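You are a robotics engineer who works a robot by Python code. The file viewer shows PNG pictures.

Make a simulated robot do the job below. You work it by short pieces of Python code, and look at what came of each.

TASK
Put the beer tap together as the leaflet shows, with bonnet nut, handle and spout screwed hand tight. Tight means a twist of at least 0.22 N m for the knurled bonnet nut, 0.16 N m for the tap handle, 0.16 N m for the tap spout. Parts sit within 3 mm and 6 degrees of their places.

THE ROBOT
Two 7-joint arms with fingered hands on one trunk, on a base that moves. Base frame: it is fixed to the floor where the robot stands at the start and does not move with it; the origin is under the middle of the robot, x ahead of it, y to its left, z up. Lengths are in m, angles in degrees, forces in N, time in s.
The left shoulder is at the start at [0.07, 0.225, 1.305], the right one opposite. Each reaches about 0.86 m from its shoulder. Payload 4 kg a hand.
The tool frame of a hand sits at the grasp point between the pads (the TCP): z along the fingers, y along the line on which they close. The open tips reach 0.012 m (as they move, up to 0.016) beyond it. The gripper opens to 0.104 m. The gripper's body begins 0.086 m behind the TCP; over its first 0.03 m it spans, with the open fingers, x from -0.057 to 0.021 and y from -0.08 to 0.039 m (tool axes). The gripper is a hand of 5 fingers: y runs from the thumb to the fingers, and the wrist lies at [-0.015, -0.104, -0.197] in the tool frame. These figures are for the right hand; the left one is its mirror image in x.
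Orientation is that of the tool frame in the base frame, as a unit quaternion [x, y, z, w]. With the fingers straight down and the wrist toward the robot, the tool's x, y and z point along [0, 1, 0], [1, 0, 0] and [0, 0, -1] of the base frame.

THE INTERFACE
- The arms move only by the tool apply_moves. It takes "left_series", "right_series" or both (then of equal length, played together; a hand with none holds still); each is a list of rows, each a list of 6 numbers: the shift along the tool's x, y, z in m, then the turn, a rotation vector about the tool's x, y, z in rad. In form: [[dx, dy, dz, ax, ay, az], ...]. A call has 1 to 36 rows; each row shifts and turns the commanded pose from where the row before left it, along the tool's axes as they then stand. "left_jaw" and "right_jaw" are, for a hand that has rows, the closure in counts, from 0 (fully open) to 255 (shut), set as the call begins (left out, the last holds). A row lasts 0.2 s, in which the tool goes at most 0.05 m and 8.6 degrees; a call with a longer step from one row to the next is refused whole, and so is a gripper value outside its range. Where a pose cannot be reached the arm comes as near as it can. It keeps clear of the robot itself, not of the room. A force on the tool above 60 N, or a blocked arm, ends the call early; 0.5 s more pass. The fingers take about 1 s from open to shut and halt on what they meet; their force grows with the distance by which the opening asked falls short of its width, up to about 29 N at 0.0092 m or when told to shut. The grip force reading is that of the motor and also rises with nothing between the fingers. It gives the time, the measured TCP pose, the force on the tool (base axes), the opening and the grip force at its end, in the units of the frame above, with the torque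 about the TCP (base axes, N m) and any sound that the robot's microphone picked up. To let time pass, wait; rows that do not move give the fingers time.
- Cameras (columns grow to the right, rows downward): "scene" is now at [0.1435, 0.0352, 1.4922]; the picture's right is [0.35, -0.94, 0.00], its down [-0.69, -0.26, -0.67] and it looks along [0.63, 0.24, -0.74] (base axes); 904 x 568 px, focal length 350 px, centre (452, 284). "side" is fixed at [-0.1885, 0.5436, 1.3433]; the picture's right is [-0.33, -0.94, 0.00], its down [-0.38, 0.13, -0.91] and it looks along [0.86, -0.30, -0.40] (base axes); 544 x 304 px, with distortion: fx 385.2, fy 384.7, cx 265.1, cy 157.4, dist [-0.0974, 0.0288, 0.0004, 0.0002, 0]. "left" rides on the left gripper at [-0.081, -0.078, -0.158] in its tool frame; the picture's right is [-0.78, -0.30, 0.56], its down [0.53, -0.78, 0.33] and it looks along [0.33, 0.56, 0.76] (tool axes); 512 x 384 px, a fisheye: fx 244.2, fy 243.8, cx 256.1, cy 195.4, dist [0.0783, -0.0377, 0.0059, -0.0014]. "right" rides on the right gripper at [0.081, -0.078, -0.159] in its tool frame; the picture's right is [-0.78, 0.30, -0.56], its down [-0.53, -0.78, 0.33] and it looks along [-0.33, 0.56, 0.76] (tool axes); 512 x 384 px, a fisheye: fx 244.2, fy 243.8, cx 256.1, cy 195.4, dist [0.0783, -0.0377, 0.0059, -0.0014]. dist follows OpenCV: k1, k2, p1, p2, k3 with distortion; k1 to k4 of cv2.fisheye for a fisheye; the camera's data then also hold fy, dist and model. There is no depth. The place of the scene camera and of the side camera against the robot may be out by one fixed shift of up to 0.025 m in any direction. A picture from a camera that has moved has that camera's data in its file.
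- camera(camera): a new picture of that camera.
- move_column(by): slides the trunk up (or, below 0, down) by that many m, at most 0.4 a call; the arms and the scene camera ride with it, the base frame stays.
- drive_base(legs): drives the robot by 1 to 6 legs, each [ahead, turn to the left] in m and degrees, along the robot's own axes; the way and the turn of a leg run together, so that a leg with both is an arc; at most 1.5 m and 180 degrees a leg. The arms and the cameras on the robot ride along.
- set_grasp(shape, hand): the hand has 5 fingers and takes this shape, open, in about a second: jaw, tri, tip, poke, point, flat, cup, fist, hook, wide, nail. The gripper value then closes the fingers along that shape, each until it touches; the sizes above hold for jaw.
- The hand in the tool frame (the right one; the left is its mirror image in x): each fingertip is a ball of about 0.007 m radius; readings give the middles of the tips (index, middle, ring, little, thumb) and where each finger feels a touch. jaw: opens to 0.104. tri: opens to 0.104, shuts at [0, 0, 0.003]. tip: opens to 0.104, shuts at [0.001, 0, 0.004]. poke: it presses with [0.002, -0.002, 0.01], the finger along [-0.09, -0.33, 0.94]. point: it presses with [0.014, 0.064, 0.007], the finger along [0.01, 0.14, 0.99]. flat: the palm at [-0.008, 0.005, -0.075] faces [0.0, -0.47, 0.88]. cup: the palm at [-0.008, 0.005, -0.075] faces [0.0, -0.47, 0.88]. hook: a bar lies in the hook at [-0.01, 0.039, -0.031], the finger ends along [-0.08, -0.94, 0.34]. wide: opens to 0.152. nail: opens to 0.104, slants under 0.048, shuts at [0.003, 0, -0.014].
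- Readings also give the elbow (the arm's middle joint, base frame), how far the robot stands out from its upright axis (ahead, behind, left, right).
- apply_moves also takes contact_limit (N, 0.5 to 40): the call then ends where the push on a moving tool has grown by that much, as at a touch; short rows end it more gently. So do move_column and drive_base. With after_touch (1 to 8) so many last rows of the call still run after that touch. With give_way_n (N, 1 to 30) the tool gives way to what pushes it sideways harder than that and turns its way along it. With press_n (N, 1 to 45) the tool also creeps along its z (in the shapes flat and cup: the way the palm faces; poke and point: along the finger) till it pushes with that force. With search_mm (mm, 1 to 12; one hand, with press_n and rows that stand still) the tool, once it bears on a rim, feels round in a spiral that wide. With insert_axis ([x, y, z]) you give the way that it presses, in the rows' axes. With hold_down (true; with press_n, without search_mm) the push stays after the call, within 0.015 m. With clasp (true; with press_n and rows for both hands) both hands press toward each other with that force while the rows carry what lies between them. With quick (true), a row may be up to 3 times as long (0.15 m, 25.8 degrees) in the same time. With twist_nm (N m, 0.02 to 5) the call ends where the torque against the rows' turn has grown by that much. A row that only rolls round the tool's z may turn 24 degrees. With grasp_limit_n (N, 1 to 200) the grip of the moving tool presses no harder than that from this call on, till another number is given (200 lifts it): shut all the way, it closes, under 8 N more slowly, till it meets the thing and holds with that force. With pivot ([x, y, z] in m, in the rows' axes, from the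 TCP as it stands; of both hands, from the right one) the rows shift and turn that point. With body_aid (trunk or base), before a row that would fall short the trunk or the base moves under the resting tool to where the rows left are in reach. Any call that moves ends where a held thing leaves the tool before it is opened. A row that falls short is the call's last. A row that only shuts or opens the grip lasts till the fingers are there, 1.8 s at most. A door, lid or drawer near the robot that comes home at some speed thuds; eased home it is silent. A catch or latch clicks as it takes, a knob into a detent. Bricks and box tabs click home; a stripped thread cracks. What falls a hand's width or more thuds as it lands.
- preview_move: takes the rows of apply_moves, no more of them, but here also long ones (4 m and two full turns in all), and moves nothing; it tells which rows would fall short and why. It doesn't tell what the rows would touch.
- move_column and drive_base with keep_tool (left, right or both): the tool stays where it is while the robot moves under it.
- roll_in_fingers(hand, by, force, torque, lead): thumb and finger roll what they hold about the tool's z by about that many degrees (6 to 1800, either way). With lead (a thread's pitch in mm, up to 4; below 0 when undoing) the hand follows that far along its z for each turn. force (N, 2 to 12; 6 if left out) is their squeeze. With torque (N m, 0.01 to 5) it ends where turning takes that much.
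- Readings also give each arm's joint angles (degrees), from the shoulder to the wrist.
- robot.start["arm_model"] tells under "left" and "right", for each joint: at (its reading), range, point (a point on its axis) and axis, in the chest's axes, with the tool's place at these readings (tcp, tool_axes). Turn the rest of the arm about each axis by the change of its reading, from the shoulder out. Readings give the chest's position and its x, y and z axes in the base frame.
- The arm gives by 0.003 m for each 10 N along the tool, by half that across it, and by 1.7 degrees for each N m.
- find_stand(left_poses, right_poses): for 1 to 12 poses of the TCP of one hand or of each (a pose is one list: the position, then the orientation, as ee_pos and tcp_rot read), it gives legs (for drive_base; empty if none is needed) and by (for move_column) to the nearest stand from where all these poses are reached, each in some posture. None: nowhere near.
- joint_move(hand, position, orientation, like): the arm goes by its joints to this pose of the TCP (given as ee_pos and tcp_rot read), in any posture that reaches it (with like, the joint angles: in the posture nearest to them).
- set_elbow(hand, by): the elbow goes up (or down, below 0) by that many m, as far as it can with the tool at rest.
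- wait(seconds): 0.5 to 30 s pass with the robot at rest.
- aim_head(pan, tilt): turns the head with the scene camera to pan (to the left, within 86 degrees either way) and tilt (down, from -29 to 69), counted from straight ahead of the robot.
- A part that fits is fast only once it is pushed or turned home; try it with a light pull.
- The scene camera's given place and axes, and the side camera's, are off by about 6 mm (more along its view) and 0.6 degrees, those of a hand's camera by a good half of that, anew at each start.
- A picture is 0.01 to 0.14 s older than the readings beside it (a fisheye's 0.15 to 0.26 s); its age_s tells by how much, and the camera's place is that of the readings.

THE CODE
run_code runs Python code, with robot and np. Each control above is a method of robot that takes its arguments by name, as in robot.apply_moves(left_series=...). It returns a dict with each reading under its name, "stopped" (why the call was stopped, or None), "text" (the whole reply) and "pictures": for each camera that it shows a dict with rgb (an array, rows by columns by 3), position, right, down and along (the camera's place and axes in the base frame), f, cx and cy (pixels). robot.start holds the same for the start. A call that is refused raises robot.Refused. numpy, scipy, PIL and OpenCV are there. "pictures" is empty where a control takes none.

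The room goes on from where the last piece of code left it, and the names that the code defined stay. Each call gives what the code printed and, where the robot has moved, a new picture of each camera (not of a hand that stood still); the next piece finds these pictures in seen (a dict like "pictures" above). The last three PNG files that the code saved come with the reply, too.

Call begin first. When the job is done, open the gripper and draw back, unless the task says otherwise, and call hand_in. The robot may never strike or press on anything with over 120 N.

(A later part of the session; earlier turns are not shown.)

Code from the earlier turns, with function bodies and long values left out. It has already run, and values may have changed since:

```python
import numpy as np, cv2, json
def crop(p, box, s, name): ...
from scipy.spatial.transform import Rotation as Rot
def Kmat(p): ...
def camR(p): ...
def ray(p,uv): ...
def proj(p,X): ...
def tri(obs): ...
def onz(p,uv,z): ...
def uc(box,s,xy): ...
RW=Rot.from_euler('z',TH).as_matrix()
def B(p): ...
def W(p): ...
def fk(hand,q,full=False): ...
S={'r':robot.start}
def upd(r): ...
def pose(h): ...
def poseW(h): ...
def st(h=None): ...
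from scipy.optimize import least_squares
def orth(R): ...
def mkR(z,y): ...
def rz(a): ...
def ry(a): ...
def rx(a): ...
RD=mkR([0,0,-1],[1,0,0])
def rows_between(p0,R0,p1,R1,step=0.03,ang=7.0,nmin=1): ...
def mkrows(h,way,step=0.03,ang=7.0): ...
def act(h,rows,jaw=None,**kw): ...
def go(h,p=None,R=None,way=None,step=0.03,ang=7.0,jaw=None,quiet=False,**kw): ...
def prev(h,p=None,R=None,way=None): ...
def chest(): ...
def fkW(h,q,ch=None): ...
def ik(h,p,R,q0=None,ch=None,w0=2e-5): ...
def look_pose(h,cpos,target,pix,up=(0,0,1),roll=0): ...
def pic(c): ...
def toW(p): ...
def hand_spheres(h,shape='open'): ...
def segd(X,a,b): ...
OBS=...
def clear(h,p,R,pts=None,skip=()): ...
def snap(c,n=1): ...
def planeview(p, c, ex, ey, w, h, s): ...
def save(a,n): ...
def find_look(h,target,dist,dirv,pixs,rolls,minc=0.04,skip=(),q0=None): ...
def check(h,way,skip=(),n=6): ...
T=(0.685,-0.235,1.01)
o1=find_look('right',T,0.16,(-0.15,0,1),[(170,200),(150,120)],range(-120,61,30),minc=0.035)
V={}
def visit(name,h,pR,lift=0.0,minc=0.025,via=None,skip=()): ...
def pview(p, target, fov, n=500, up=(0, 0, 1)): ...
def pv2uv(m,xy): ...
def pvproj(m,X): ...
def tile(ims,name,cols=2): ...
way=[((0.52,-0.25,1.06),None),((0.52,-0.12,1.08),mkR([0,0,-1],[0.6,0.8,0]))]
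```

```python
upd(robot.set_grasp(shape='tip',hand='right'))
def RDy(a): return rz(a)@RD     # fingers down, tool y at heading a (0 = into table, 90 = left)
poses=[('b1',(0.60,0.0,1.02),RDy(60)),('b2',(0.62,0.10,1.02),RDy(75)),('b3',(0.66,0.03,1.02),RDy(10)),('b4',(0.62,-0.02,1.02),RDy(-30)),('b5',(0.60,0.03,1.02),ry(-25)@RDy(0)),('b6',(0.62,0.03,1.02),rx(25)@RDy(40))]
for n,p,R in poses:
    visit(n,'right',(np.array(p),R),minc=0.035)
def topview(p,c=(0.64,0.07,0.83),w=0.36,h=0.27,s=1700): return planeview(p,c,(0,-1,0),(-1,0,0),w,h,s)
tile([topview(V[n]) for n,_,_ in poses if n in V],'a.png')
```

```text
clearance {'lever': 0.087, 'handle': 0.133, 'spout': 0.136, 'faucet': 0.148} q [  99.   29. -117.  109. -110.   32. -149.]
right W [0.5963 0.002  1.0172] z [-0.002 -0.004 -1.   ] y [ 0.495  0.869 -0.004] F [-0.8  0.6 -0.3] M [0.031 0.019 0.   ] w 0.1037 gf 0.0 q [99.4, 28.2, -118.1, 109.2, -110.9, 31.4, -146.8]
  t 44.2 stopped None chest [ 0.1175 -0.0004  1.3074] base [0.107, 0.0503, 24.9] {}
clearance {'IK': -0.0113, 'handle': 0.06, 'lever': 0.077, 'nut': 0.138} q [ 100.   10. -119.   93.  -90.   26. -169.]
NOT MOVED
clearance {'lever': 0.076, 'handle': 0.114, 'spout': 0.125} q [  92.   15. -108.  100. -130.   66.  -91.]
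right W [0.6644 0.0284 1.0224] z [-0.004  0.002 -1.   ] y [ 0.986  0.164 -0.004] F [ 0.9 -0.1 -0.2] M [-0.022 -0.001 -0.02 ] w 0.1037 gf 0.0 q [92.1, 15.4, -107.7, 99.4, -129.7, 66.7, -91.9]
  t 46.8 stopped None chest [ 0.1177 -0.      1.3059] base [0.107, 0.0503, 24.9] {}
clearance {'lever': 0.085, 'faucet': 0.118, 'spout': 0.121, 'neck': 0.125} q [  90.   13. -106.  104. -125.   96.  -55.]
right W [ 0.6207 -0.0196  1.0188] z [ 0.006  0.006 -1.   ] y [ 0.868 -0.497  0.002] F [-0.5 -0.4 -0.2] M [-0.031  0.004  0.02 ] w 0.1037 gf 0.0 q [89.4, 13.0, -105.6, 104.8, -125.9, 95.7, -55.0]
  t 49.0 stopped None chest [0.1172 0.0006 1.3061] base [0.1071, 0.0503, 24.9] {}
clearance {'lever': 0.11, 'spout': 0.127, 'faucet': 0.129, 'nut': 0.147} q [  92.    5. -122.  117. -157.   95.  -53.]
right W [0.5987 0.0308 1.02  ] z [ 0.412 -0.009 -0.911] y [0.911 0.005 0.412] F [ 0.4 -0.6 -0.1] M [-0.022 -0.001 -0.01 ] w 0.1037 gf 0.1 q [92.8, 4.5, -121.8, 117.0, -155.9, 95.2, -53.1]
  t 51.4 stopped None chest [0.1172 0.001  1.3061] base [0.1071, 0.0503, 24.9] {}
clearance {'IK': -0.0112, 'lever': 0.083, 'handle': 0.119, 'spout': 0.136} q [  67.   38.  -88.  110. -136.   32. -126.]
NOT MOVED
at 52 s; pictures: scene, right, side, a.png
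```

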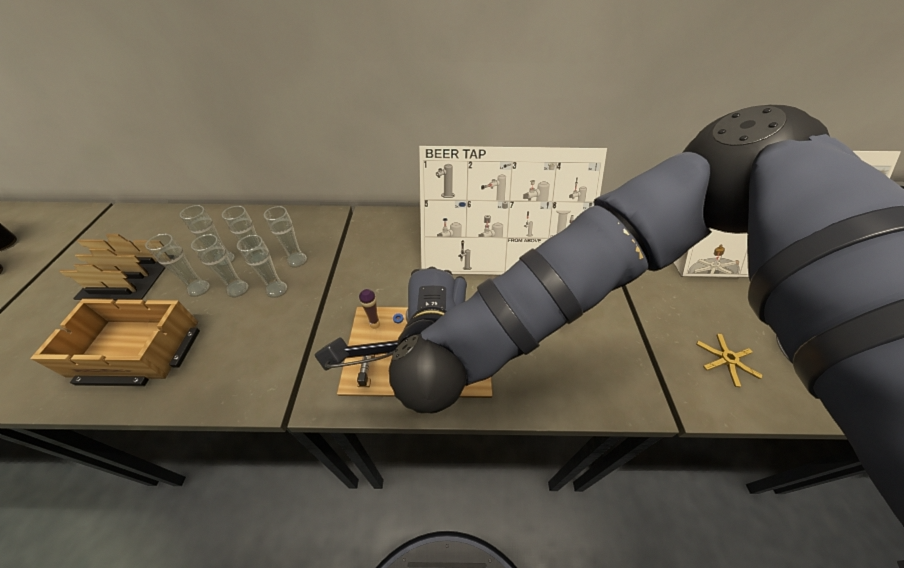

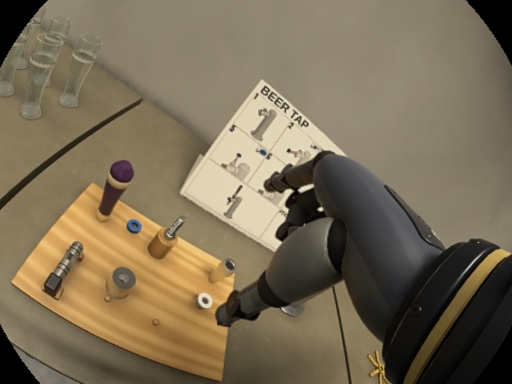

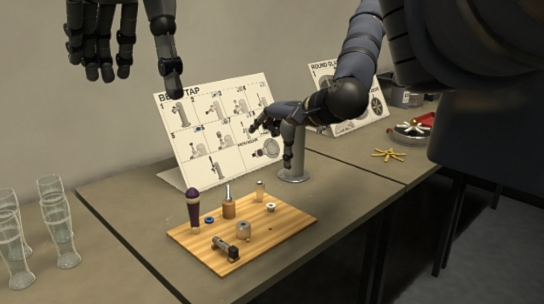

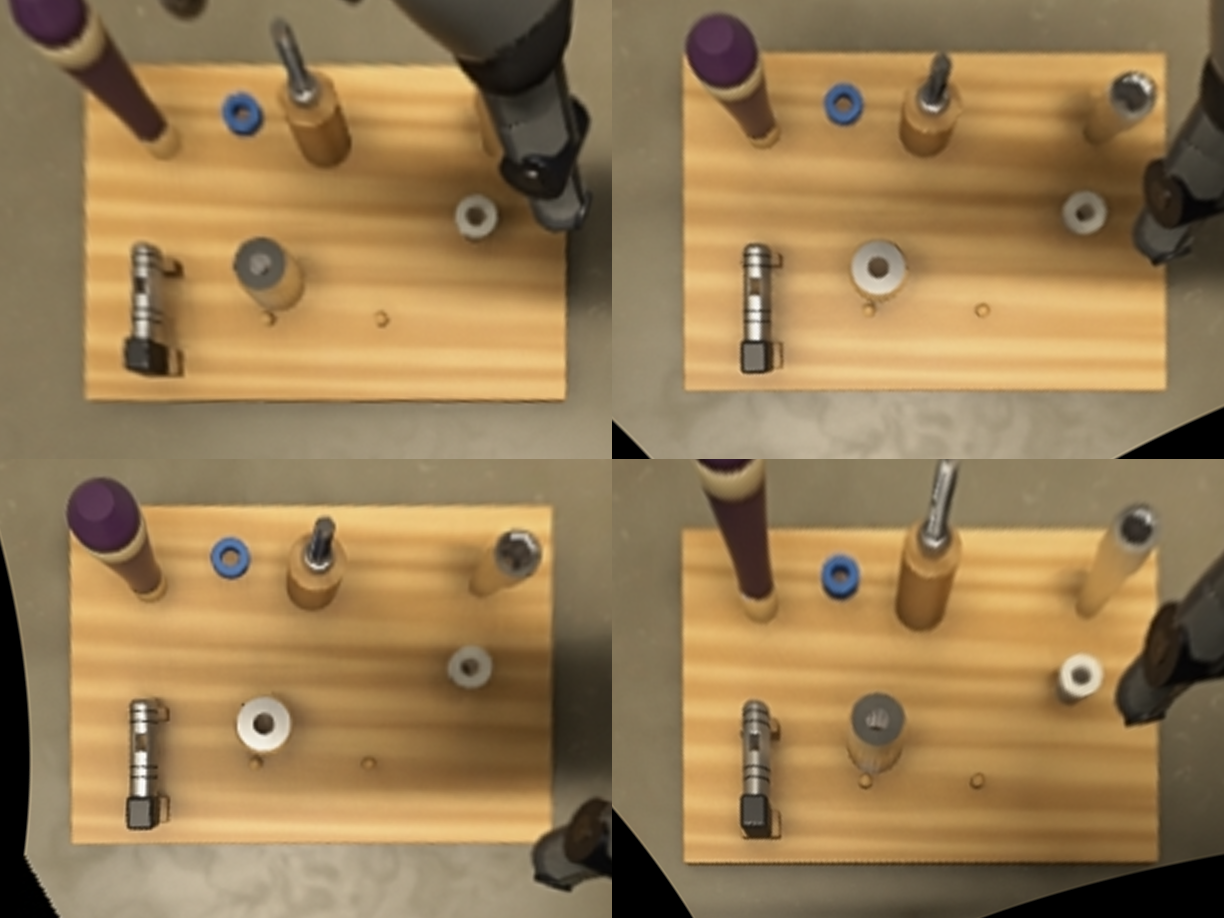

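```python
way=[((0.56,-0.08,1.14),RDy(30)),((0.55,-0.30,1.22),RDy(45))]
if check('right',way)>0.04: go('right',way=way)
p,R=poseW('right')
q=np.array(S['r']['right_joint angles']); qB=q.copy(); qB[4]+=180; qB[5]*=-1; qB[6]+=180
qB,e,pts=ik('right',p,R,qB); print(qB,e)
for t in np.linspace(0,1,7):
    a,Ra,pp=fkW('right',q+(qB-q)*t); print(a,clear('right',a,Ra,pp))
for a in (-90,-45,0,45,90,135,180):
    qq,e,pts=ik('right',np.array([0.685,-0.235,1.05]),RDy(a),[60,50,-70,100,60,-50,a-45]); print(a,qq.round(),round(e,4),pts[3])
```

```text
clearance {'IK': -0.0372, 'lever': 0.131, 'neck': 0.142, 'faucet': 0.15} q [  51.   68.  -19.  124.  -90.   92. -169.]
[  92.7746    4.6814 -121.7229  116.9568   24.1515  -95.0722  126.8561] 2.952486212344236e-08
[0.5987 0.0312 1.0205] {'lever': 0.112, 'handle': 0.147, 'nut': 0.148}
[0.4714 0.0785 0.9477] {'table': 0.066, 'nut': 0.091, 'lever': 0.142}
[0.3733 0.1434 0.9791] {'nut': 0.212, 'lever': 0.233, 'handle': 0.241}
[0.3774 0.2054 1.0454] {'table': 0.2, 'nut': 0.23, 'lever': 0.246}
[0.4624 0.2207 1.0742] {'handle': 0.209, 'table': 0.218, 'nut': 0.222}
[0.5578 0.1603 1.0516] {'handle': 0.151, 'nut': 0.16, 'lever': 0.176}
[0.5989 0.0307 1.0199] {'lever': 0.111, 'handle': 0.147, 'nut': 0.148}
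-90 [ 117.   15. -144.  108.   81.  -78. -169.] 0.0977 [ 0.4803 -0.3009  1.4367]
-45 [  53.   35.  -51.  105.   24. -112.   85.] 0.0 [ 0.4163 -0.401   1.147 ]
0 [ 51.  49. -50. 110.  42. -80.  48.] 0.0 [ 0.3696 -0.4658  1.1736]
45 [ 63.  57. -64.  98.  82. -58.  -9.] 0.0 [ 0.364  -0.4914  1.2252]
90 [ 62.  44. -54.  76. 100. -85. -65.] 0.0 [ 0.4109 -0.4433  1.201 ]
135 [  71.   29.  -58.   53.   98. -112. -109.] 0.0001 [ 0.469  -0.3723  1.219 ]
180 [  92.    9. -144.   23.  146. -112.  169.] 0.0665 [ 0.5146 -0.2639  1.3042]
at 52 s; pictures: none, as the robot has not moved
```

```python
def check(h,way,skip=(),n=6):
    p,R=poseW(h); q=None; worst={}
    for p1,R1 in way:
        p1=p if p1 is None else np.array(p1,float); R1=R if R1 is None else R1
        rv=Rot.from_matrix(R.T@R1).as_rotvec()
        for t in np.linspace(0,1,n+1)[1:]:
            pp=p+(p1-p)*t; RR=R@Rot.from_rotvec(rv*t).as_matrix()
            q,e,pts=ik(h,pp,RR,q)
            for k,v in clear(h,pp,RR,pts if e<2e-3 else None,skip).items(): worst[k]=min(worst.get(k,9),v)
        p,R=p1,R1
    t=robot.preview_move(**{h+'_series':mkrows(h,way,0.1,25)})['text']
    ok=t.startswith('every row is in reach')
    print('clearance',dict(sorted(worst.items(),key=lambda kv:kv[1])[:4]),'reach ok' if ok else t); return min(worst.values()) if ok else -1
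way=[((0.56,-0.08,1.14),RDy(20)),((0.50,-0.33,1.24),RDy(45))]
if check('right',way)>0.04: go('right',way=way)
p,R=poseW('right')
q=np.array(S['r']['right_joint angles']); qB=q.copy(); qB[4]+=180; qB[5]*=-1; qB[6]+=180
qB,e,pts=ik('right',p,R,qB); print(qB,e)
for t in np.linspace(0,1,7):
    a,Ra,pp=fkW('right',q+(qB-q)*t); print(a,clear('right',a,Ra,pp))
```

```text
clearance {'lever': 0.131, 'neck': 0.147, 'faucet': 0.152, 'spout': 0.168} right hand would fall short: row 5 (row 5: joint 7 at its end (1 is at the shoulder); short by 0.065 m and 6.0 degrees; another posture of the arm reaches the last pose; with body_aid the robot looks for a place from which the rows are in reach)
right fingertips at the last pose, as now bent (base frame): [[0.612, -0.035, 1.236], [0.598, -0.097, 1.285], [0.613, -0.105, 1.293], [0.623, -0.11, 1.3], [0.572, -0.145, 1.236]]
[  92.7746    4.6814 -121.7229  116.9568   24.1515  -95.0722  126.8561] 2.952486212344236e-08
[0.5987 0.0312 1.0205] {'lever': 0.112, 'handle': 0.147, 'nut': 0.148}
[0.4714 0.0785 0.9477] {'table': 0.066, 'nut': 0.091, 'lever': 0.142}
[0.3733 0.1434 0.9791] {'nut': 0.212, 'lever': 0.233, 'handle': 0.241}
[0.3774 0.2054 1.0454] {'table': 0.2, 'nut': 0.23, 'lever': 0.246}
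[0.4624 0.2207 1.0742] {'handle': 0.209, 'table': 0.218, 'nut': 0.222}
[0.5578 0.1603 1.0516] {'handle': 0.151, 'nut': 0.16, 'lever': 0.176}
[0.5989 0.0307 1.0199] {'lever': 0.111, 'handle': 0.147, 'nut': 0.148}
at 52 s; pictures: scene, side
```

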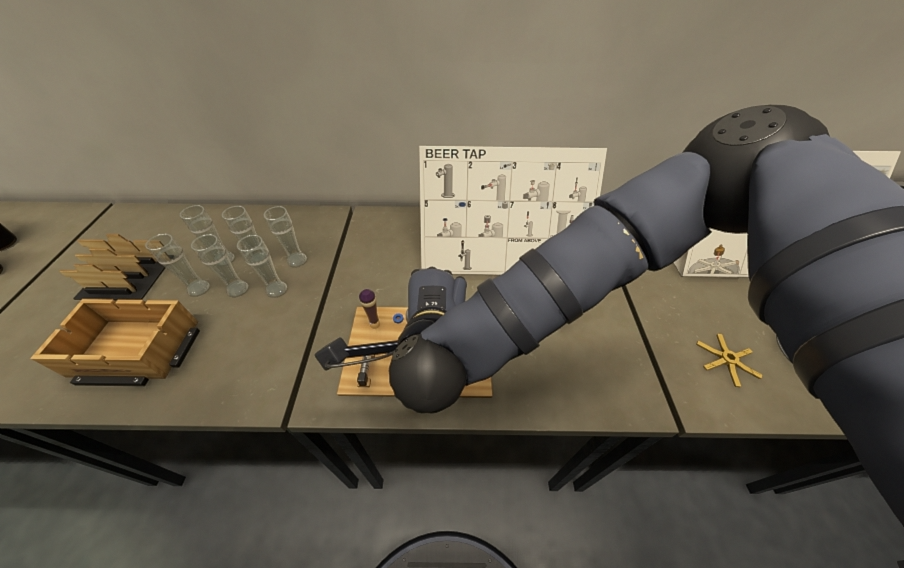

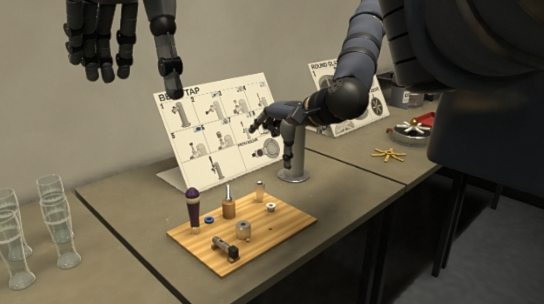

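```python
for q in ([90,40,-100,105,-130,15,-120],[90,50,-95,110,-130,15,-120],[85,50,-90,115,-120,10,-110],[95,55,-100,110,-130,15,-110]):
    a,Ra,pp=fkW('right',q); print(a,Ra[:,2],Ra[:,1],clear('right',a,Ra,pp),pp[3])
```

```text
[0.6876 0.0211 1.1432] [ 0.1365  0.559  -0.8178] [0.6992 0.5305 0.4793] {'neck': 0.186, 'faucet': 0.193, 'column': 0.194} [ 0.4511 -0.4226  1.3027]
[ 0.6952 -0.035   1.1894] [ 0.2302  0.5981 -0.7677] [0.7138 0.4324 0.5509] {'neck': 0.194, 'column': 0.201, 'faucet': 0.205} [ 0.4129 -0.4654  1.3045]
[0.6358 0.0098 1.2161] [-0.0198  0.8154 -0.5786] [0.8283 0.3375 0.4473] {'neck': 0.212, 'faucet': 0.217, 'column': 0.226} [ 0.4121 -0.4653  1.2864]
[ 0.7097 -0.0827  1.195 ] [ 0.2355  0.614  -0.7533] [0.8197 0.2909 0.4934] {'neck': 0.174, 'column': 0.178, 'faucet': 0.183} [ 0.3903 -0.4843  1.3206]
at 52 s; pictures: none, as the robot has not moved
```

```python
a,Ra,pp=fkW('right',[90,50,-95,115,-135,20,-115]); print(a)
way=[((0.62,0.0,1.14),None),(a,Ra)]
if check('right',way)>0.04:
    go('right',way=way)
    p,R=poseW('right')
    q=np.array(S['r']['right_joint angles']); qB=q.copy(); qB[4]+=180; qB[5]*=-1; qB[6]+=180
    qB,e,pts=ik('right',p,R,qB); print(qB,e)
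    for t in np.linspace(0,1,7):
        a,Ra,pp=fkW('right',q+(qB-q)*t); print(a,clear('right',a,Ra,pp))
```

```text
[ 0.6685 -0.0237  1.1808]
clearance {'lever': 0.13, 'handle': 0.163, 'nut': 0.166, 'neck': 0.195} reach ok
right W [ 0.6664 -0.0237  1.1802] z [ 0.214  0.567 -0.796] y [0.718 0.462 0.522] F [-0.2 -0.2 -0.3] M [0.004 0.031 0.02 ] w 0.1037 gf 0.1 q [102.2, 48.4, -109.9, 115.5, -153.5, 15.1, -90.7]
  t 55.0 stopped None chest [0.118  0.0008 1.3047] base [0.107, 0.0503, 24.9] {}
[ 102.1343   48.535  -109.8279  115.7703   26.4301  -15.3616   89.3532] 1.3493565386641443e-07
[ 0.6675 -0.0234  1.1805] {'neck': 0.203, 'faucet': 0.21, 'column': 0.215}
[0.6366 0.0043 1.2077] {'neck': 0.194, 'column': 0.199, 'faucet': 0.203}
[0.6464 0.0099 1.2456] {'neck': 0.209, 'faucet': 0.215, 'column': 0.22}
[ 0.6777 -0.0052  1.2548] {'neck': 0.17, 'column': 0.176, 'faucet': 0.185}
[ 0.6966 -0.0236  1.2301] {'neck': 0.149, 'faucet': 0.15, 'column': 0.181}
[ 0.6882 -0.0298  1.1972] {'column': 0.18, 'neck': 0.187, 'faucet': 0.197}
[ 0.6664 -0.0237  1.1802] {'neck': 0.203, 'faucet': 0.21, 'column': 0.215}
at 55 s; pictures: scene, right, side
```

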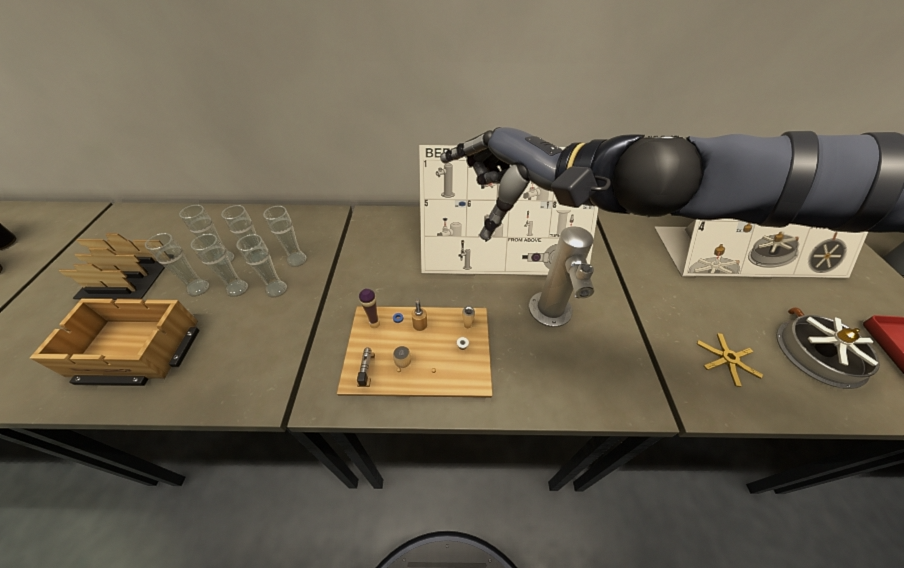

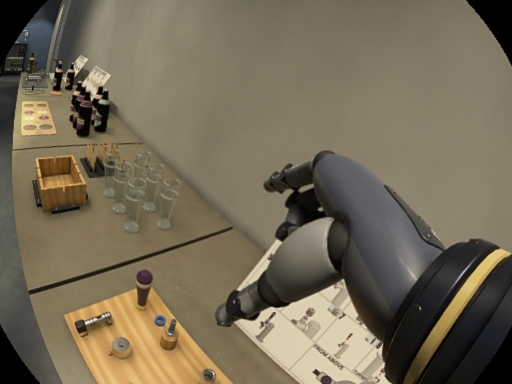

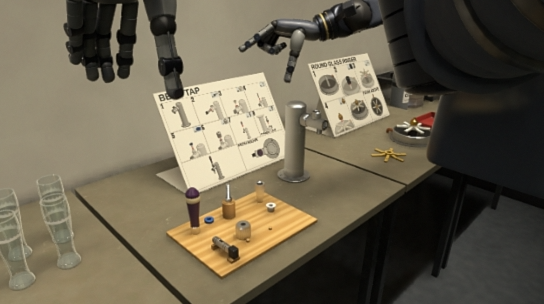

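```python
def jmove(h,p,R,like):
    return upd(robot.joint_move(hand=h,position=[float(x) for x in B(p)],orientation=[float(x) for x in Rot.from_matrix(RW@R).as_quat()],like=[float(x) for x in like]))
r=jmove('right',p,R,qB); st('right')
poses2=[('b2',(0.62,0.10,1.02),RDy(90)),('b6',(0.62,0.03,1.02),rx(25)@RDy(40)),('b7',(0.60,0.06,1.00),ry(-20)@RDy(70)),('b8',(0.62,0.04,1.02),RDy(115))]
for n,p,R in poses2:
    visit(n,'right',(np.array(p),R),minc=0.035)
tile([topview(V[n],c=(0.64,0.07,0.836)) for n,_,_ in poses2 if n in V],'a.png')
```

```text
right W [ 0.6661 -0.0242  1.1799] z [ 0.215  0.566 -0.796] y [0.717 0.462 0.522] F [ 0.6 -0.2 -0.5] M [-0.005  0.013 -0.02 ] w 0.1037 gf 0.0 q [100.1, 48.9, -107.1, 115.8, 30.7, -16.4, 84.1]
  t 59.5 stopped None chest [ 0.1176 -0.0003  1.3033] base [0.1071, 0.0503, 24.9] {}
clearance {'handle': 0.061, 'lever': 0.11, 'nut': 0.149, 'spout': 0.171} reach ok
right W [0.6216 0.1012 1.0202] z [-0.007 -0.003 -1.   ] y [-0.003  1.    -0.003] F [ 0.3 -0.   0.2] M [-0.014  0.018 -0.02 ] w 0.1037 gf 0.2 q [115.2, -6.5, -146.4, 82.1, 18.1, 25.2, 92.4]
  t 61.7 stopped None chest [0.1178 0.0011 1.3046] base [0.1071, 0.0503, 24.9] {}
clearance {'handle': 0.065, 'lever': 0.079, 'spout': 0.137, 'nut': 0.15} reach ok
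right W [0.6193 0.031  1.0202] z [ 0.001  0.42  -0.908] y [0.764 0.585 0.272] F [ 0.2 -0.9  0.9] M [-0.045  0.021  0.03 ] w 0.1037 gf 0.0 q [92.5, 32.5, -119.3, 109.8, 18.0, -20.4, 98.3]
  t 64.3 stopped None chest [ 0.1172 -0.0002  1.3068] base [0.1071, 0.0503, 24.9] {}
clearance {'lever': 0.081, 'handle': 0.087, 'nut': 0.124, 'spout': 0.144} reach ok
right W [0.6007 0.0592 1.0026] z [ 0.346 -0.003 -0.938] y [0.323 0.939 0.116] F [0.6 0.5 0.7] M [ 0.001 -0.022  0.   ] w 0.1037 gf 0.0 q [107.2, 10.5, -133.7, 111.6, 17.5, -30.9, 79.3]
  t 66.7 stopped None chest [0.1178 0.0009 1.308 ] base [0.1071, 0.0503, 24.9] {}
clearance {'handle': 0.084, 'lever': 0.091, 'nut': 0.128, 'spout': 0.135} reach ok
right W [0.6185 0.0394 1.0179] z [ 0.002 -0.002 -1.   ] y [-0.421  0.907 -0.003] F [-0.1 -0.9  0.4] M [ 0.009 -0.004  0.03 ] w 0.1037 gf 0.2 q [110.2, 2.0, -142.7, 76.5, 1.3, 45.7, 79.2]
  t 69.5 stopped None chest [0.1169 0.0006 1.3031] base [0.107, 0.0503, 24.9] {}
at 70 s; pictures: scene, right, side, a.png
```

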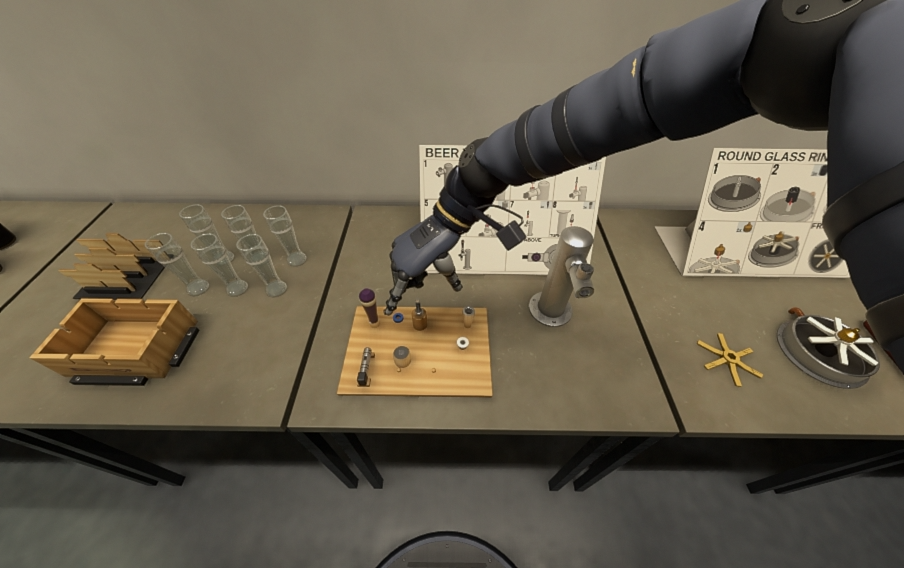

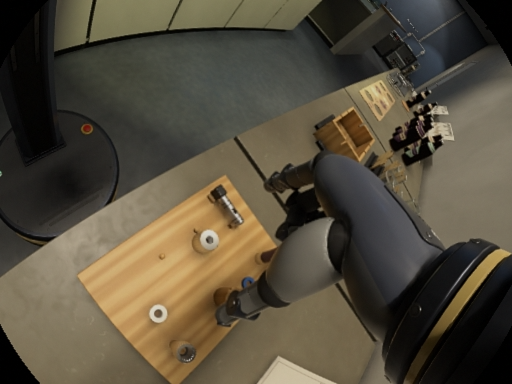

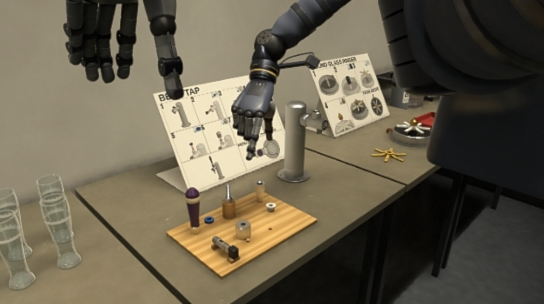

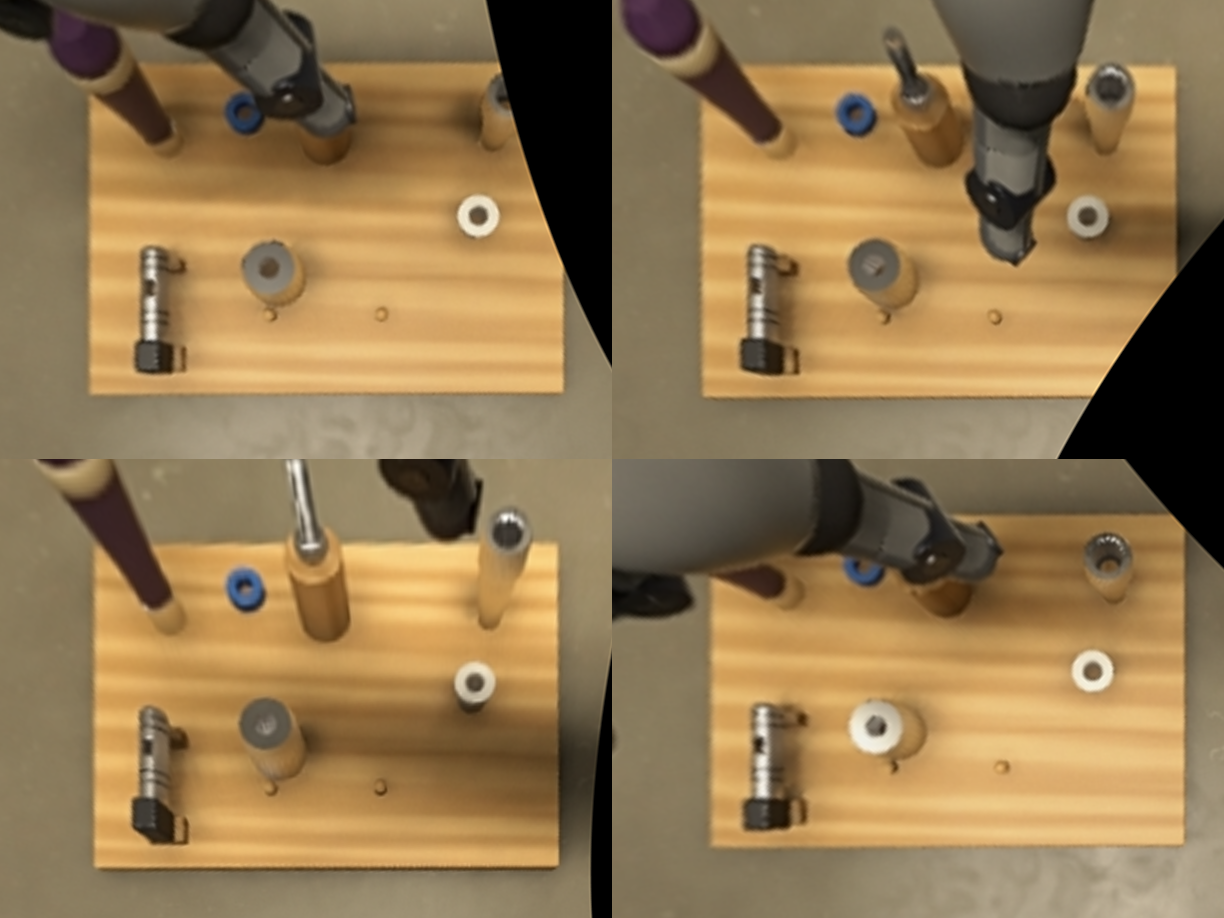

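```python
way=[((0.55,-0.25,1.12),RDy(60))]
if check('right',[((0.58,-0.05,1.12),None)]+way)>0.04: go('right',way=[((0.58,-0.05,1.12),None)]+way)
upd(robot.set_grasp(shape='tip',hand='left'))
poses3=[('l1',(0.60,0.16,1.05),RDy(-10)),('l2',(0.62,0.13,1.02),RDy(-55)),('l3',(0.62,0.08,1.02),RDy(-95)),('l4',(0.60,0.08,1.00),ry(-20)@RDy(-60)),('l5',(0.62,0.10,1.02),rx(-25)@RDy(-40)),('l6',(0.62,0.17,1.03),RDy(25)),('l7',(0.60,0.12,1.02),ry(-25)@RDy(0))]
for n,p,R in poses3:
    visit(n,'left',(np.array(p),R),minc=0.035)
tile([topview(V[n],c=(0.64,0.07,0.815),s=1200) for n,_,_ in poses3 if n in V],'a.png',3)
```

```text
clearance {'neck': 0.088, 'faucet': 0.091, 'handle': 0.112, 'lever': 0.112} reach ok
right W [ 0.5506 -0.2509  1.12  ] z [-0.004  0.002 -1.   ] y [ 0.499  0.867 -0.   ] F [-0.7  0.7  0.2] M [-0.005  0.013 -0.03 ] w 0.1037 gf 0.0 q [125.0, 76.1, -127.0, 121.6, -70.4, 48.7, 156.2]
  t 73.2 stopped None chest [0.1191 0.0014 1.3042] base [0.1071, 0.0503, 24.9] {}
clearance {'handle': 0.09, 'lever': 0.129, 'nut': 0.178, 'table': 0.305} left hand would fall short: row 1, 2, 3 (row 1: joint 4 at its end (1 is at the shoulder); short by 0.021 m and 1.0 degrees; another posture of the arm reaches the last pose; with body_aid the robot looks for a place from which the rows are in reach)
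left fingertips at the last pose, as now bent (base frame): [[0.532, 0.412, 1.046], [0.471, 0.405, 1.094], [0.463, 0.42, 1.102], [0.458, 0.43, 1.106], [0.419, 0.382, 1.048]]
NOT MOVED
clearance {'handle': 0.075, 'lever': 0.081, 'nut': 0.145, 'table': 0.328} reach ok
left W [0.6218 0.1249 1.0167] z [-0.006 -0.001 -1.   ] y [ 0.575 -0.818 -0.003] F [-0.3  0.  -0.2] M [ 0.031 -0.004  0.04 ] w 0.1041 gf 0.1 q [51.2, 47.7, -57.1, 110.7, 68.2, -63.7, -1.4]
  t 77.4 stopped None chest [ 0.119  -0.0022  1.305 ] base [0.1071, 0.0503, 24.9] {}
clearance {'lever': 0.074, 'handle': 0.086, 'spout': 0.134, 'nut': 0.144} reach ok
left W [0.6176 0.0825 1.0228] z [ 0.001 -0.002 -1.   ] y [-0.088 -0.996  0.002] F [-0.9 -0.  -0.8] M [0.008 0.018 0.   ] w 0.1041 gf 0.1 q [57.5, 36.3, -58.9, 95.1, 91.2, -75.3, -46.5]
  t 79.6 stopped None chest [ 0.1188 -0.0021  1.3049] base [0.107, 0.0503, 24.9] {}
clearance {'lever': 0.086, 'handle': 0.097, 'nut': 0.121, 'spout': 0.139} reach ok
left W [0.6014 0.0813 0.9986] z [ 0.337 -0.002 -0.941] y [ 0.468 -0.867  0.169] F [-0.2  0.6 -0.2] M [-0.022 -0.001  0.02 ] w 0.1041 gf 0.1 q [38.9, 45.5, -57.5, 123.2, 38.0, -55.0, 2.9]
  t 81.8 stopped None chest [ 0.117  -0.0007  1.3045] base [0.1071, 0.0503, 24.9] {}
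clearance {'lever': 0.08, 'handle': 0.083, 'nut': 0.122} reach ok
left W [0.6193 0.1001 1.0218] z [ 0.    -0.422 -0.907] y [ 0.768 -0.58   0.27 ] F [-0.4  0.2  0.4] M [-0.009  0.004 -0.01 ] w 0.1041 gf 0.0 q [35.2, 50.6, -46.7, 113.1, 69.6, -43.2, 10.8]
  t 84.0 stopped None chest [ 0.1171 -0.0006  1.3045] base [0.1071, 0.0503, 24.9] {}
clearance {'handle': 0.057, 'lever': 0.089, 'nut': 0.144} reach ok
left W [0.6211 0.167  1.0301] z [ 0.006 -0.006 -1.   ] y [0.906 0.423 0.003] F [-0.8  0.2 -0.6] M [-0.041  0.03  -0.01 ] w 0.1041 gf 0.0 q [42.3, 33.3, -49.5, 121.1, 19.1, -110.7, 75.4]
  t 86.9 stopped None chest [ 0.1189 -0.0011  1.3034] base [0.107, 0.0503, 24.9] {}
clearance {'handle': 0.07, 'lever': 0.114, 'nut': 0.133} reach ok
left W [0.6    0.1213 1.0186] z [ 0.42   0.001 -0.907] y [ 0.907 -0.003  0.42 ] F [-0.2 -0.2 -0.2] M [-0.05   0.012  0.02 ] w 0.1041 gf 0.1 q [34.4, 41.9, -65.5, 133.2, -10.2, -85.5, 72.4]
  t 89.2 stopped None chest [ 0.1159 -0.0004  1.3034] base [0.1071, 0.0503, 24.9] {}
at 90 s; pictures: scene, right, left, side, a.png
```

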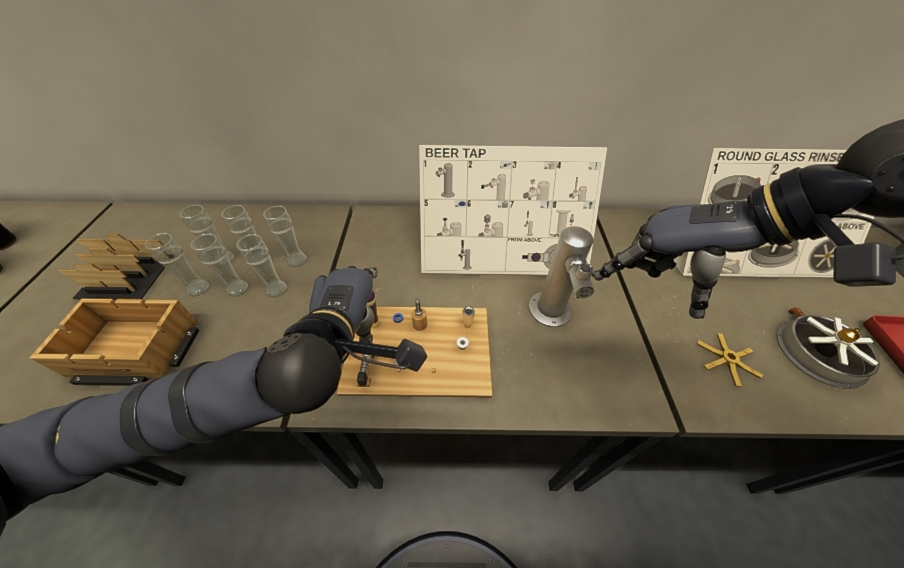

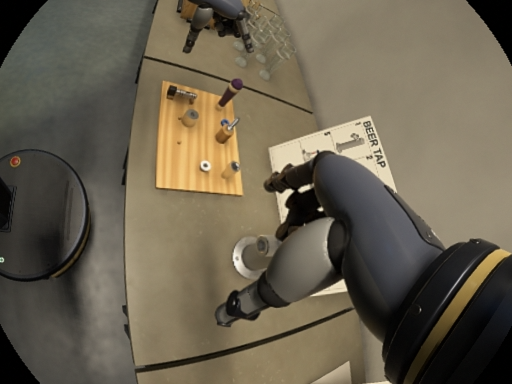

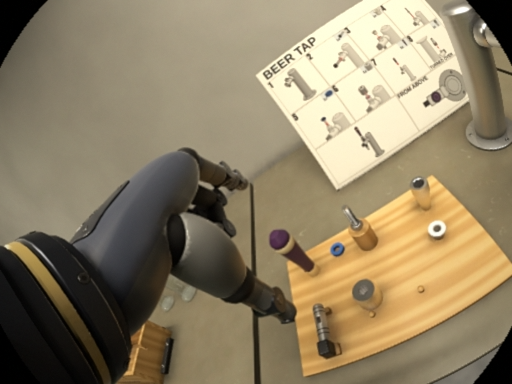

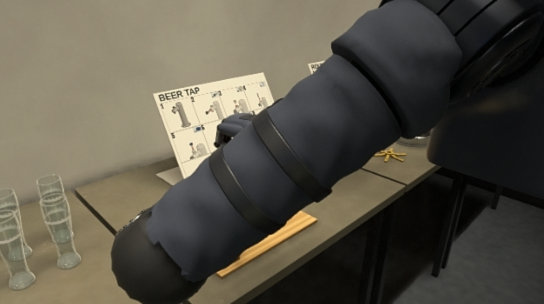

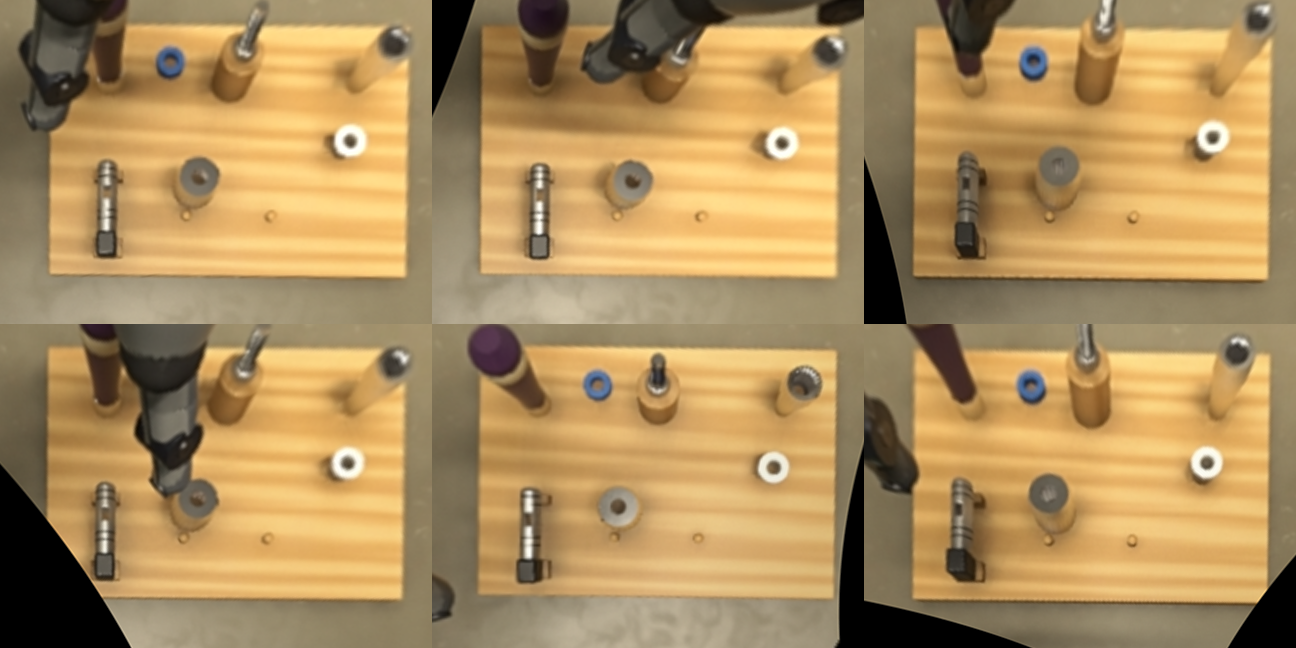

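```python
from scipy.ndimage import gaussian_filter1d, map_coordinates
def sample(p,X,ch=None):
    uv=proj(p,X); g=p['rgb'].astype(float)
    out=np.stack([map_coordinates(g[...,c],[uv[:,1],uv[:,0]],order=3,mode='nearest',prefilter=True) for c in range(3)],1)
    ok=(uv[:,0]>3)&(uv[:,1]>3)&(uv[:,0]<g.shape[1]-4)&(uv[:,1]<g.shape[0]-4)
    return out,ok,uv
def edge_pts(p,z,rect,hw=0.012):
    u0,u1,v0,v1=rect; res=[]
    ts=np.linspace(-hw,hw,97)
    for e,(a,b,nrm) in enumerate([((u0,v0),(u0,v1),(-1,0)),((u1,v0),(u1,v1),(1,0)),((u0,v0),(u1,v0),(0,-1)),((u0,v1),(u1,v1),(0,1))]):
        fs=np.linspace(0.06,0.94,24); C=np.array(a)+fs[:,None]*(np.array(b)-np.array(a))
        X=np.concatenate([np.c_[c+ts[:,None]*np.array(nrm),np.full(len(ts),z)] for c in C])
        col,ok,uv=sample(p,X); col=col.reshape(24,-1,3); ok=ok.reshape(24,-1); uv=uv.reshape(24,-1,2)
        for i in range(24):
            if not ok[i].all(): continue
            c=col[i]; g=gaussian_filter1d(c[:,0],2.5,order=1); k=np.argmin(g)
            if k<14 or k>82: continue
            inn=c[k-14:k-9].mean(0); out=c[-5:].mean(0)
            if inn[0]-inn[2]<70 or inn[0]<150 or not(8<out[0]-out[2]<60) or out[0]<70: continue
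            kk=k+0.5*(g[k-1]-g[k+1])/(g[k-1]-2*g[k]+g[k+1])
            res.append((e,np.array([np.interp(kk,np.arange(97),uv[i,:,j]) for j in range(2)])))
    return res
def blob(p,c,kind,w=0.05,s=5000):
    im=planeview(p,c,(0,-1,0),(-1,0,0),w,w,s).astype(float); n=im.shape[0]
    if kind=='blue': m=(im[...,2]-im[...,0])>-25
    else: m=im[...,2]>(np.percentile(im[...,2],95)+np.percentile(im[...,2],30))/2
    if kind=='blue': m&=cv2.dilate(((im[...,2]-im[...,0])>35).astype(np.uint8),np.ones((15,15)))>0
    cs,_=cv2.findContours(m.astype(np.uint8),cv2.RETR_EXTERNAL,cv2.CHAIN_APPROX_NONE)
    if not cs: return None
    cc=max(cs,key=cv2.contourArea)
    if len(cc)<20: return None
    (x,y),(a,b),_=cv2.fitEllipse(cc)
    fill=cv2.contourArea(cc)/(np.pi*a*b/4)
    X=np.array(c)+(x-n/2)/s*np.array([0,-1,0])+(y-n/2)/s*np.array([-1,0,0])
    return proj(p,X),X,a/s,b/s,fill
names=[k for k in V if k[0] in 'bl' and 'hand' in V[k]]
E={};PT={}
for k in names:
    E[k]=edge_pts(V[k],0.813,(0.547,0.753,-0.078,0.22))
    w=blob(V[k],(0.652,-0.029,0.83),'white'); b=blob(V[k],(0.722,0.118,0.817),'blue')
    print(k,len(E[k]),[np.round(x,4) for x in w[1:]] if w else None,[np.round(x,4) for x in b[1:]] if b else None)
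    PT[k]={'white':w,'blue':b}
```

```text
b1 52 [array([ 0.6476, -0.0294,  0.83  ]), np.float64(0.0238), np.float64(0.0246), np.float64(0.998)] [array([0.7165, 0.1129, 0.817 ]), np.float64(0.0229), np.float64(0.0249), np.float64(0.9997)]
b3 78 [array([ 0.65  , -0.0278,  0.83  ]), np.float64(0.0246), np.float64(0.0246), np.float64(0.9992)] [array([0.7192, 0.1147, 0.817 ]), np.float64(0.0234), np.float64(0.0249), np.float64(1.0006)]
b4 78 [array([ 0.6534, -0.0263,  0.83  ]), np.float64(0.0247), np.float64(0.0253), np.float64(0.9907)] [array([0.7218, 0.1156, 0.817 ]), np.float64(0.0234), np.float64(0.0249), np.float64(0.9998)]
b5 66 [array([ 0.6484, -0.026 ,  0.83  ]), np.float64(0.0241), np.float64(0.0247), np.float64(0.9998)] [array([0.717 , 0.1159, 0.817 ]), np.float64(0.0235), np.float64(0.0258), np.float64(1.0004)]
b2 34 [array([ 0.6502, -0.0321,  0.83  ]), np.float64(0.0244), np.float64(0.0244), np.float64(0.9992)] [array([0.7173, 0.1123, 0.817 ]), np.float64(0.0181), np.float64(0.0213), np.float64(0.6949)]
b6 64 [array([ 0.6508, -0.0295,  0.83  ]), np.float64(0.0244), np.float64(0.0248), np.float64(0.9995)] [array([0.7195, 0.1143, 0.817 ]), np.float64(0.0226), np.float64(0.0243), np.float64(1.0001)]
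b7 53 [array([ 0.6486, -0.0301,  0.83  ]), np.float64(0.0241), np.float64(0.0245), np.float64(0.9997)] [array([0.716 , 0.1124, 0.817 ]), np.float64(0.0231), np.float64(0.026), np.float64(0.9987)]
b8 31 [array([ 0.6517, -0.0318,  0.83  ]), np.float64(0.0243), np.float64(0.0244), np.float64(0.9996)] [array([0.7159, 0.1128, 0.817 ]), np.float64(0.0139), np.float64(0.0238), np.float64(0.7838)]
l2 42 [array([ 0.652 , -0.0343,  0.83  ]), np.float64(0.0254), np.float64(0.0256), np.float64(0.9998)] [array([0.7223, 0.1084, 0.817 ]), np.float64(0.0232), np.float64(0.0249), np.float64(1.0)]
l3 36 [array([ 0.6516, -0.0333,  0.83  ]), np.float64(0.0251), np.float64(0.0253), np.float64(0.9993)] None
l4 43 [array([ 0.6504, -0.0332,  0.83  ]), np.float64(0.0248), np.float64(0.0252), np.float64(0.9995)] [array([0.7213, 0.109 , 0.817 ]), np.float64(0.0233), np.float64(0.0266), np.float64(0.9989)]
l5 38 [array([ 0.6533, -0.0316,  0.83  ]), np.float64(0.025), np.float64(0.0255), np.float64(1.0)] None
l6 72 [array([ 0.653 , -0.0305,  0.83  ]), np.float64(0.0241), np.float64(0.0246), np.float64(0.9992)] [array([0.7237, 0.112 , 0.817 ]), np.float64(0.0233), np.float64(0.0247), np.float64(1.0005)]
l7 41 [array([ 0.6507, -0.0319,  0.83  ]), np.float64(0.0246), np.float64(0.0249), np.float64(0.9999)] [array([0.7218, 0.1107, 0.817 ]), np.float64(0.0232), np.float64(0.0262), np.float64(0.9999)]
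at 90 s; pictures: none, as the robot has not moved
```

```python
def corr(p,c):
    R=camR(p); q=dict(p); q['position']=p['position']+R@c[:3]; R2=R@Rot.from_rotvec(c[3:]).as_matrix()
    q['right'],q['down'],q['along']=R2.T; return q
def camrays(p,uvs):
    n=cv2.fisheye.undistortPoints(np.array(uvs,float).reshape(-1,1,2),Kmat(p),np.array(p['dist'],float))[:,0]
    d=np.c_[n,np.ones(len(n))]; return d/np.linalg.norm(d,axis=1)[:,None]
ER={k:(np.array([e for e,_ in E[k]]),camrays(V[k],[u for _,u in E[k]])) for k in names}
def res(x,ret=False):
    out=[];info={}
    cal={'right':x[0:6],'left':x[6:12]}; u0,u1,v0,v1,z,yaw=x[12:18]; pts={'white':x[18:21],'blue':x[21:24]}
    for i,k in enumerate(names):
        dv=x[24+6*i:30+6*i]
        p=corr(V[k],cal[V[k]['hand']]+dv); R=camR(p); o=p['position']
        e,d=ER[k]; d=d@R.T; X=o+d*((z-o[2])/d[:,2])[:,None]
        Y=(X-[0.65,0.07,0])@rz(np.degrees(yaw))+[0.65,0.07,0]
        r=np.where(e==0,Y[:,0]-u0,np.where(e==1,Y[:,0]-u1,np.where(e==2,Y[:,1]-v0,Y[:,1]-v1)))
        out.append(r/0.0008); info[k]=[round(float(np.std(r))*1000,2)]
        for n in pts:
            b=PT[k][n]
            if b is not None and b[4]>0.995:
                rr=proj(p,pts[n])-b[0]; out.append(rr/0.15); info[k].append(rr.round(2))
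        out.append(dv/np.array([0.0003]*3+[0.001]*3))
    out.append(x[:12]/np.array(([0.004]*3+[0.008]*3)*2))
    return info if ret else np.concatenate(out)
x0=np.r_[np.zeros(12),0.547,0.753,-0.078,0.22,0.813,0,0.651,-0.03,0.83,0.72,0.113,0.817,np.zeros(6*len(names))]
sol=least_squares(res,x0,loss='soft_l1',x_scale=0.001)
x=sol.x; cov=np.linalg.inv(sol.jac.T@sol.jac); sd=np.sqrt(np.diag(cov))
print(x[:24]);print(sd[:24]); print(res(x,True)); print(x[24:].reshape(-1,6)*1000)
CAL={'right':x[0:6].copy(),'left':x[6:12].copy()}
```

```text
[-0.0015 -0.0004  0.0054 -0.0072  0.0057  0.0001  0.001   0.0011  0.006  -0.0093  0.0039 -0.0042  0.5473  0.7547 -0.0862  0.2108  0.808  -0.0032
  0.652  -0.03    0.827   0.7208  0.1117  0.8142]
[0.0007 0.0007 0.0011 0.0019 0.0019 0.002  0.0008 0.0008 0.0011 0.0021 0.0019 0.0021 0.0004 0.0007 0.0007 0.0007 0.0011 0.0025 0.0004 0.0005 0.001
 0.0006 0.0004 0.0011]
{'b1': [0.37, array([ 0.46, -0.05]), array([ 0.08, -0.07])], 'b3': [0.2, array([ 0.31, -0.1 ]), array([-0.  ,  0.12])], 'b4': [0.27, array([-0.06,  0.07])], 'b5': [0.28, array([ 0.23, -0.02]), array([0. , 0.1])], 'b2': [0.22, array([ 0.07, -0.05])], 'b6': [0.22, array([-0.16, -0.03]), array([0.04, 0.05])], 'b7': [0.46, array([-0.13, -0.  ]), array([0.05, 0.08])], 'b8': [0.29, array([-0.01,  0.04])], 'l2': [0.3, array([ 0.09, -0.05]), array([-0.08,  0.08])], 'l3': [4.11, array([0.12, 0.06])], 'l4': [1.64, array([-0.04, -0.06]), array([-0.01,  0.14])], 'l5': [2.64, array([0.02, 0.06])], 'l6': [0.29, array([-0.  ,  0.04]), array([ 0.09, -0.05])], 'l7': [1.16, array([0.05, 0.05]), array([-0.03, -0.01])]}
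[[ 0.3628 -0.0681 -0.1862  0.3313  1.0158 -1.376 ]
 [-0.0963 -0.1172  0.0569  0.8609 -0.6862  0.0078]
 [ 0.0666  0.1298 -0.5009 -0.7179 -0.2242 -0.5895]
 [ 0.2769 -0.1737  0.0856  0.4195  1.2982 -0.199 ]
 [-0.0141 -0.1328  0.1926  0.7076  0.1923  0.7133]
 [-0.0382  0.6332  0.4026 -2.1678  0.3485 -0.3408]
 [-0.1743  0.1508 -0.1069 -0.6848 -0.5657  0.3054]
 [-0.3037 -0.0832 -0.0064  0.0415 -0.9097  3.227 ]
 [-0.0624  0.1092  0.1808 -0.3206 -0.1883  0.1419]
 [ 0.0692 -0.3108 -0.211   0.9788  0.1336 -0.0906]
 [-0.0069  0.1442  0.0201 -0.6307  0.2971  0.1196]
 [-0.1202  0.0195  0.0204  0.0587 -0.7408  0.41  ]
 [ 0.172   0.0289 -0.2604 -0.23    1.9216 -0.433 ]
 [-0.032  -0.0602  0.2513  0.215  -0.5316 -0.2142]]
at 90 s; pictures: none, as the robot has not moved
```

```python
RAW={k:v for k,v in V.items()}
for k in list(V):
    V[k]=corr(RAW[k],CAL[RAW[k].get('hand','right')])
def snap(c,n=2):
    ps=[pic(c) for i in range(n)]
    q=dict(ps[-1]); q['rgb']=np.mean([x['rgb'].astype(float) for x in ps],0).round().astype(np.uint8)
    if c in CAL: q=corr(q,CAL[c])
    q['poses']={h:poseW(h) for h in ('left','right')}; q['tips']={h:np.array(S['r'][h+'_fingertips']) for h in ('left','right')}
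    return q
def circ(c,r,axis=(0,0,1),n=40):
    a=np.array(axis,float);a/=np.linalg.norm(a); e=np.cross(a,[0.3,0.5,0.81] if abs(a[2])<0.9 else [1,0,0]);e/=np.linalg.norm(e);f=np.cross(a,e)
    t=np.linspace(0,2*np.pi,n); return np.array(c)+r*(np.cos(t)[:,None]*e+np.sin(t)[:,None]*f)
def draw(im,m,X,col=(0,255,0),dots=False):
    xy=pvproj(m,X)
    if dots:
        for a in xy: cv2.circle(im,(int(round(a[0]*16)),int(round(a[1]*16))),20,col,-1,cv2.LINE_AA,4)
    else: cv2.polylines(im,[np.round(xy*16).astype(np.int32)],False,col,1,cv2.LINE_AA,4)
def drawtips(im,m,h,which=(0,4)):
    p=m[0]; t,R=p['poses'][h]
    for i in which:
        c=t+R@p['tips'][h][i]; draw(im,m,circ(c,0.007,c-p['position']),(255,255,0),True)
    draw(im,m,[t],(255,0,0),True)
ims=[]
for h in ('right','left'):
    s=snap(h); im,m=pview(s,poseW(h)[0],0.16,600); drawtips(im,m,h); ims.append(im)
tile(ims,'a.png')
OBS.update({'handle':((0.702,0.16,0.81),(0.702,0.16,0.92),0.017),'lever':((0.705,0.063,0.81),(0.705,0.063,0.90),0.016),'spout':((0.705,-0.04,0.81),(0.705,-0.04,0.865),0.012),'nut':((0.615,0.093,0.81),(0.615,0.093,0.835),0.017),'plunger':((0.565,0.162,0.825),(0.635,0.162,0.825),0.012),'seat':((0.652,-0.03,0.81),(0.652,-0.03,0.82),0.012)})
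sc=V['t2'];print(tri([(V['t2'],pv2uv(pview(RAW['t2'],T,0.13,600)[1],(304,303))),(V['b3'],proj(V['b3'],(0.685,-0.235,1.03)))]))
tile([pview(V[k],(0.70,-0.235,1.0),0.2,500)[0] for k in ('l2','l3','l4','l5','l7','t2')],'b.png',3)
```

```text
(array([ 0.6832, -0.2376,  1.0288]), [2.6, 2.6])
at 90 s; pictures: a.png, b.png
```

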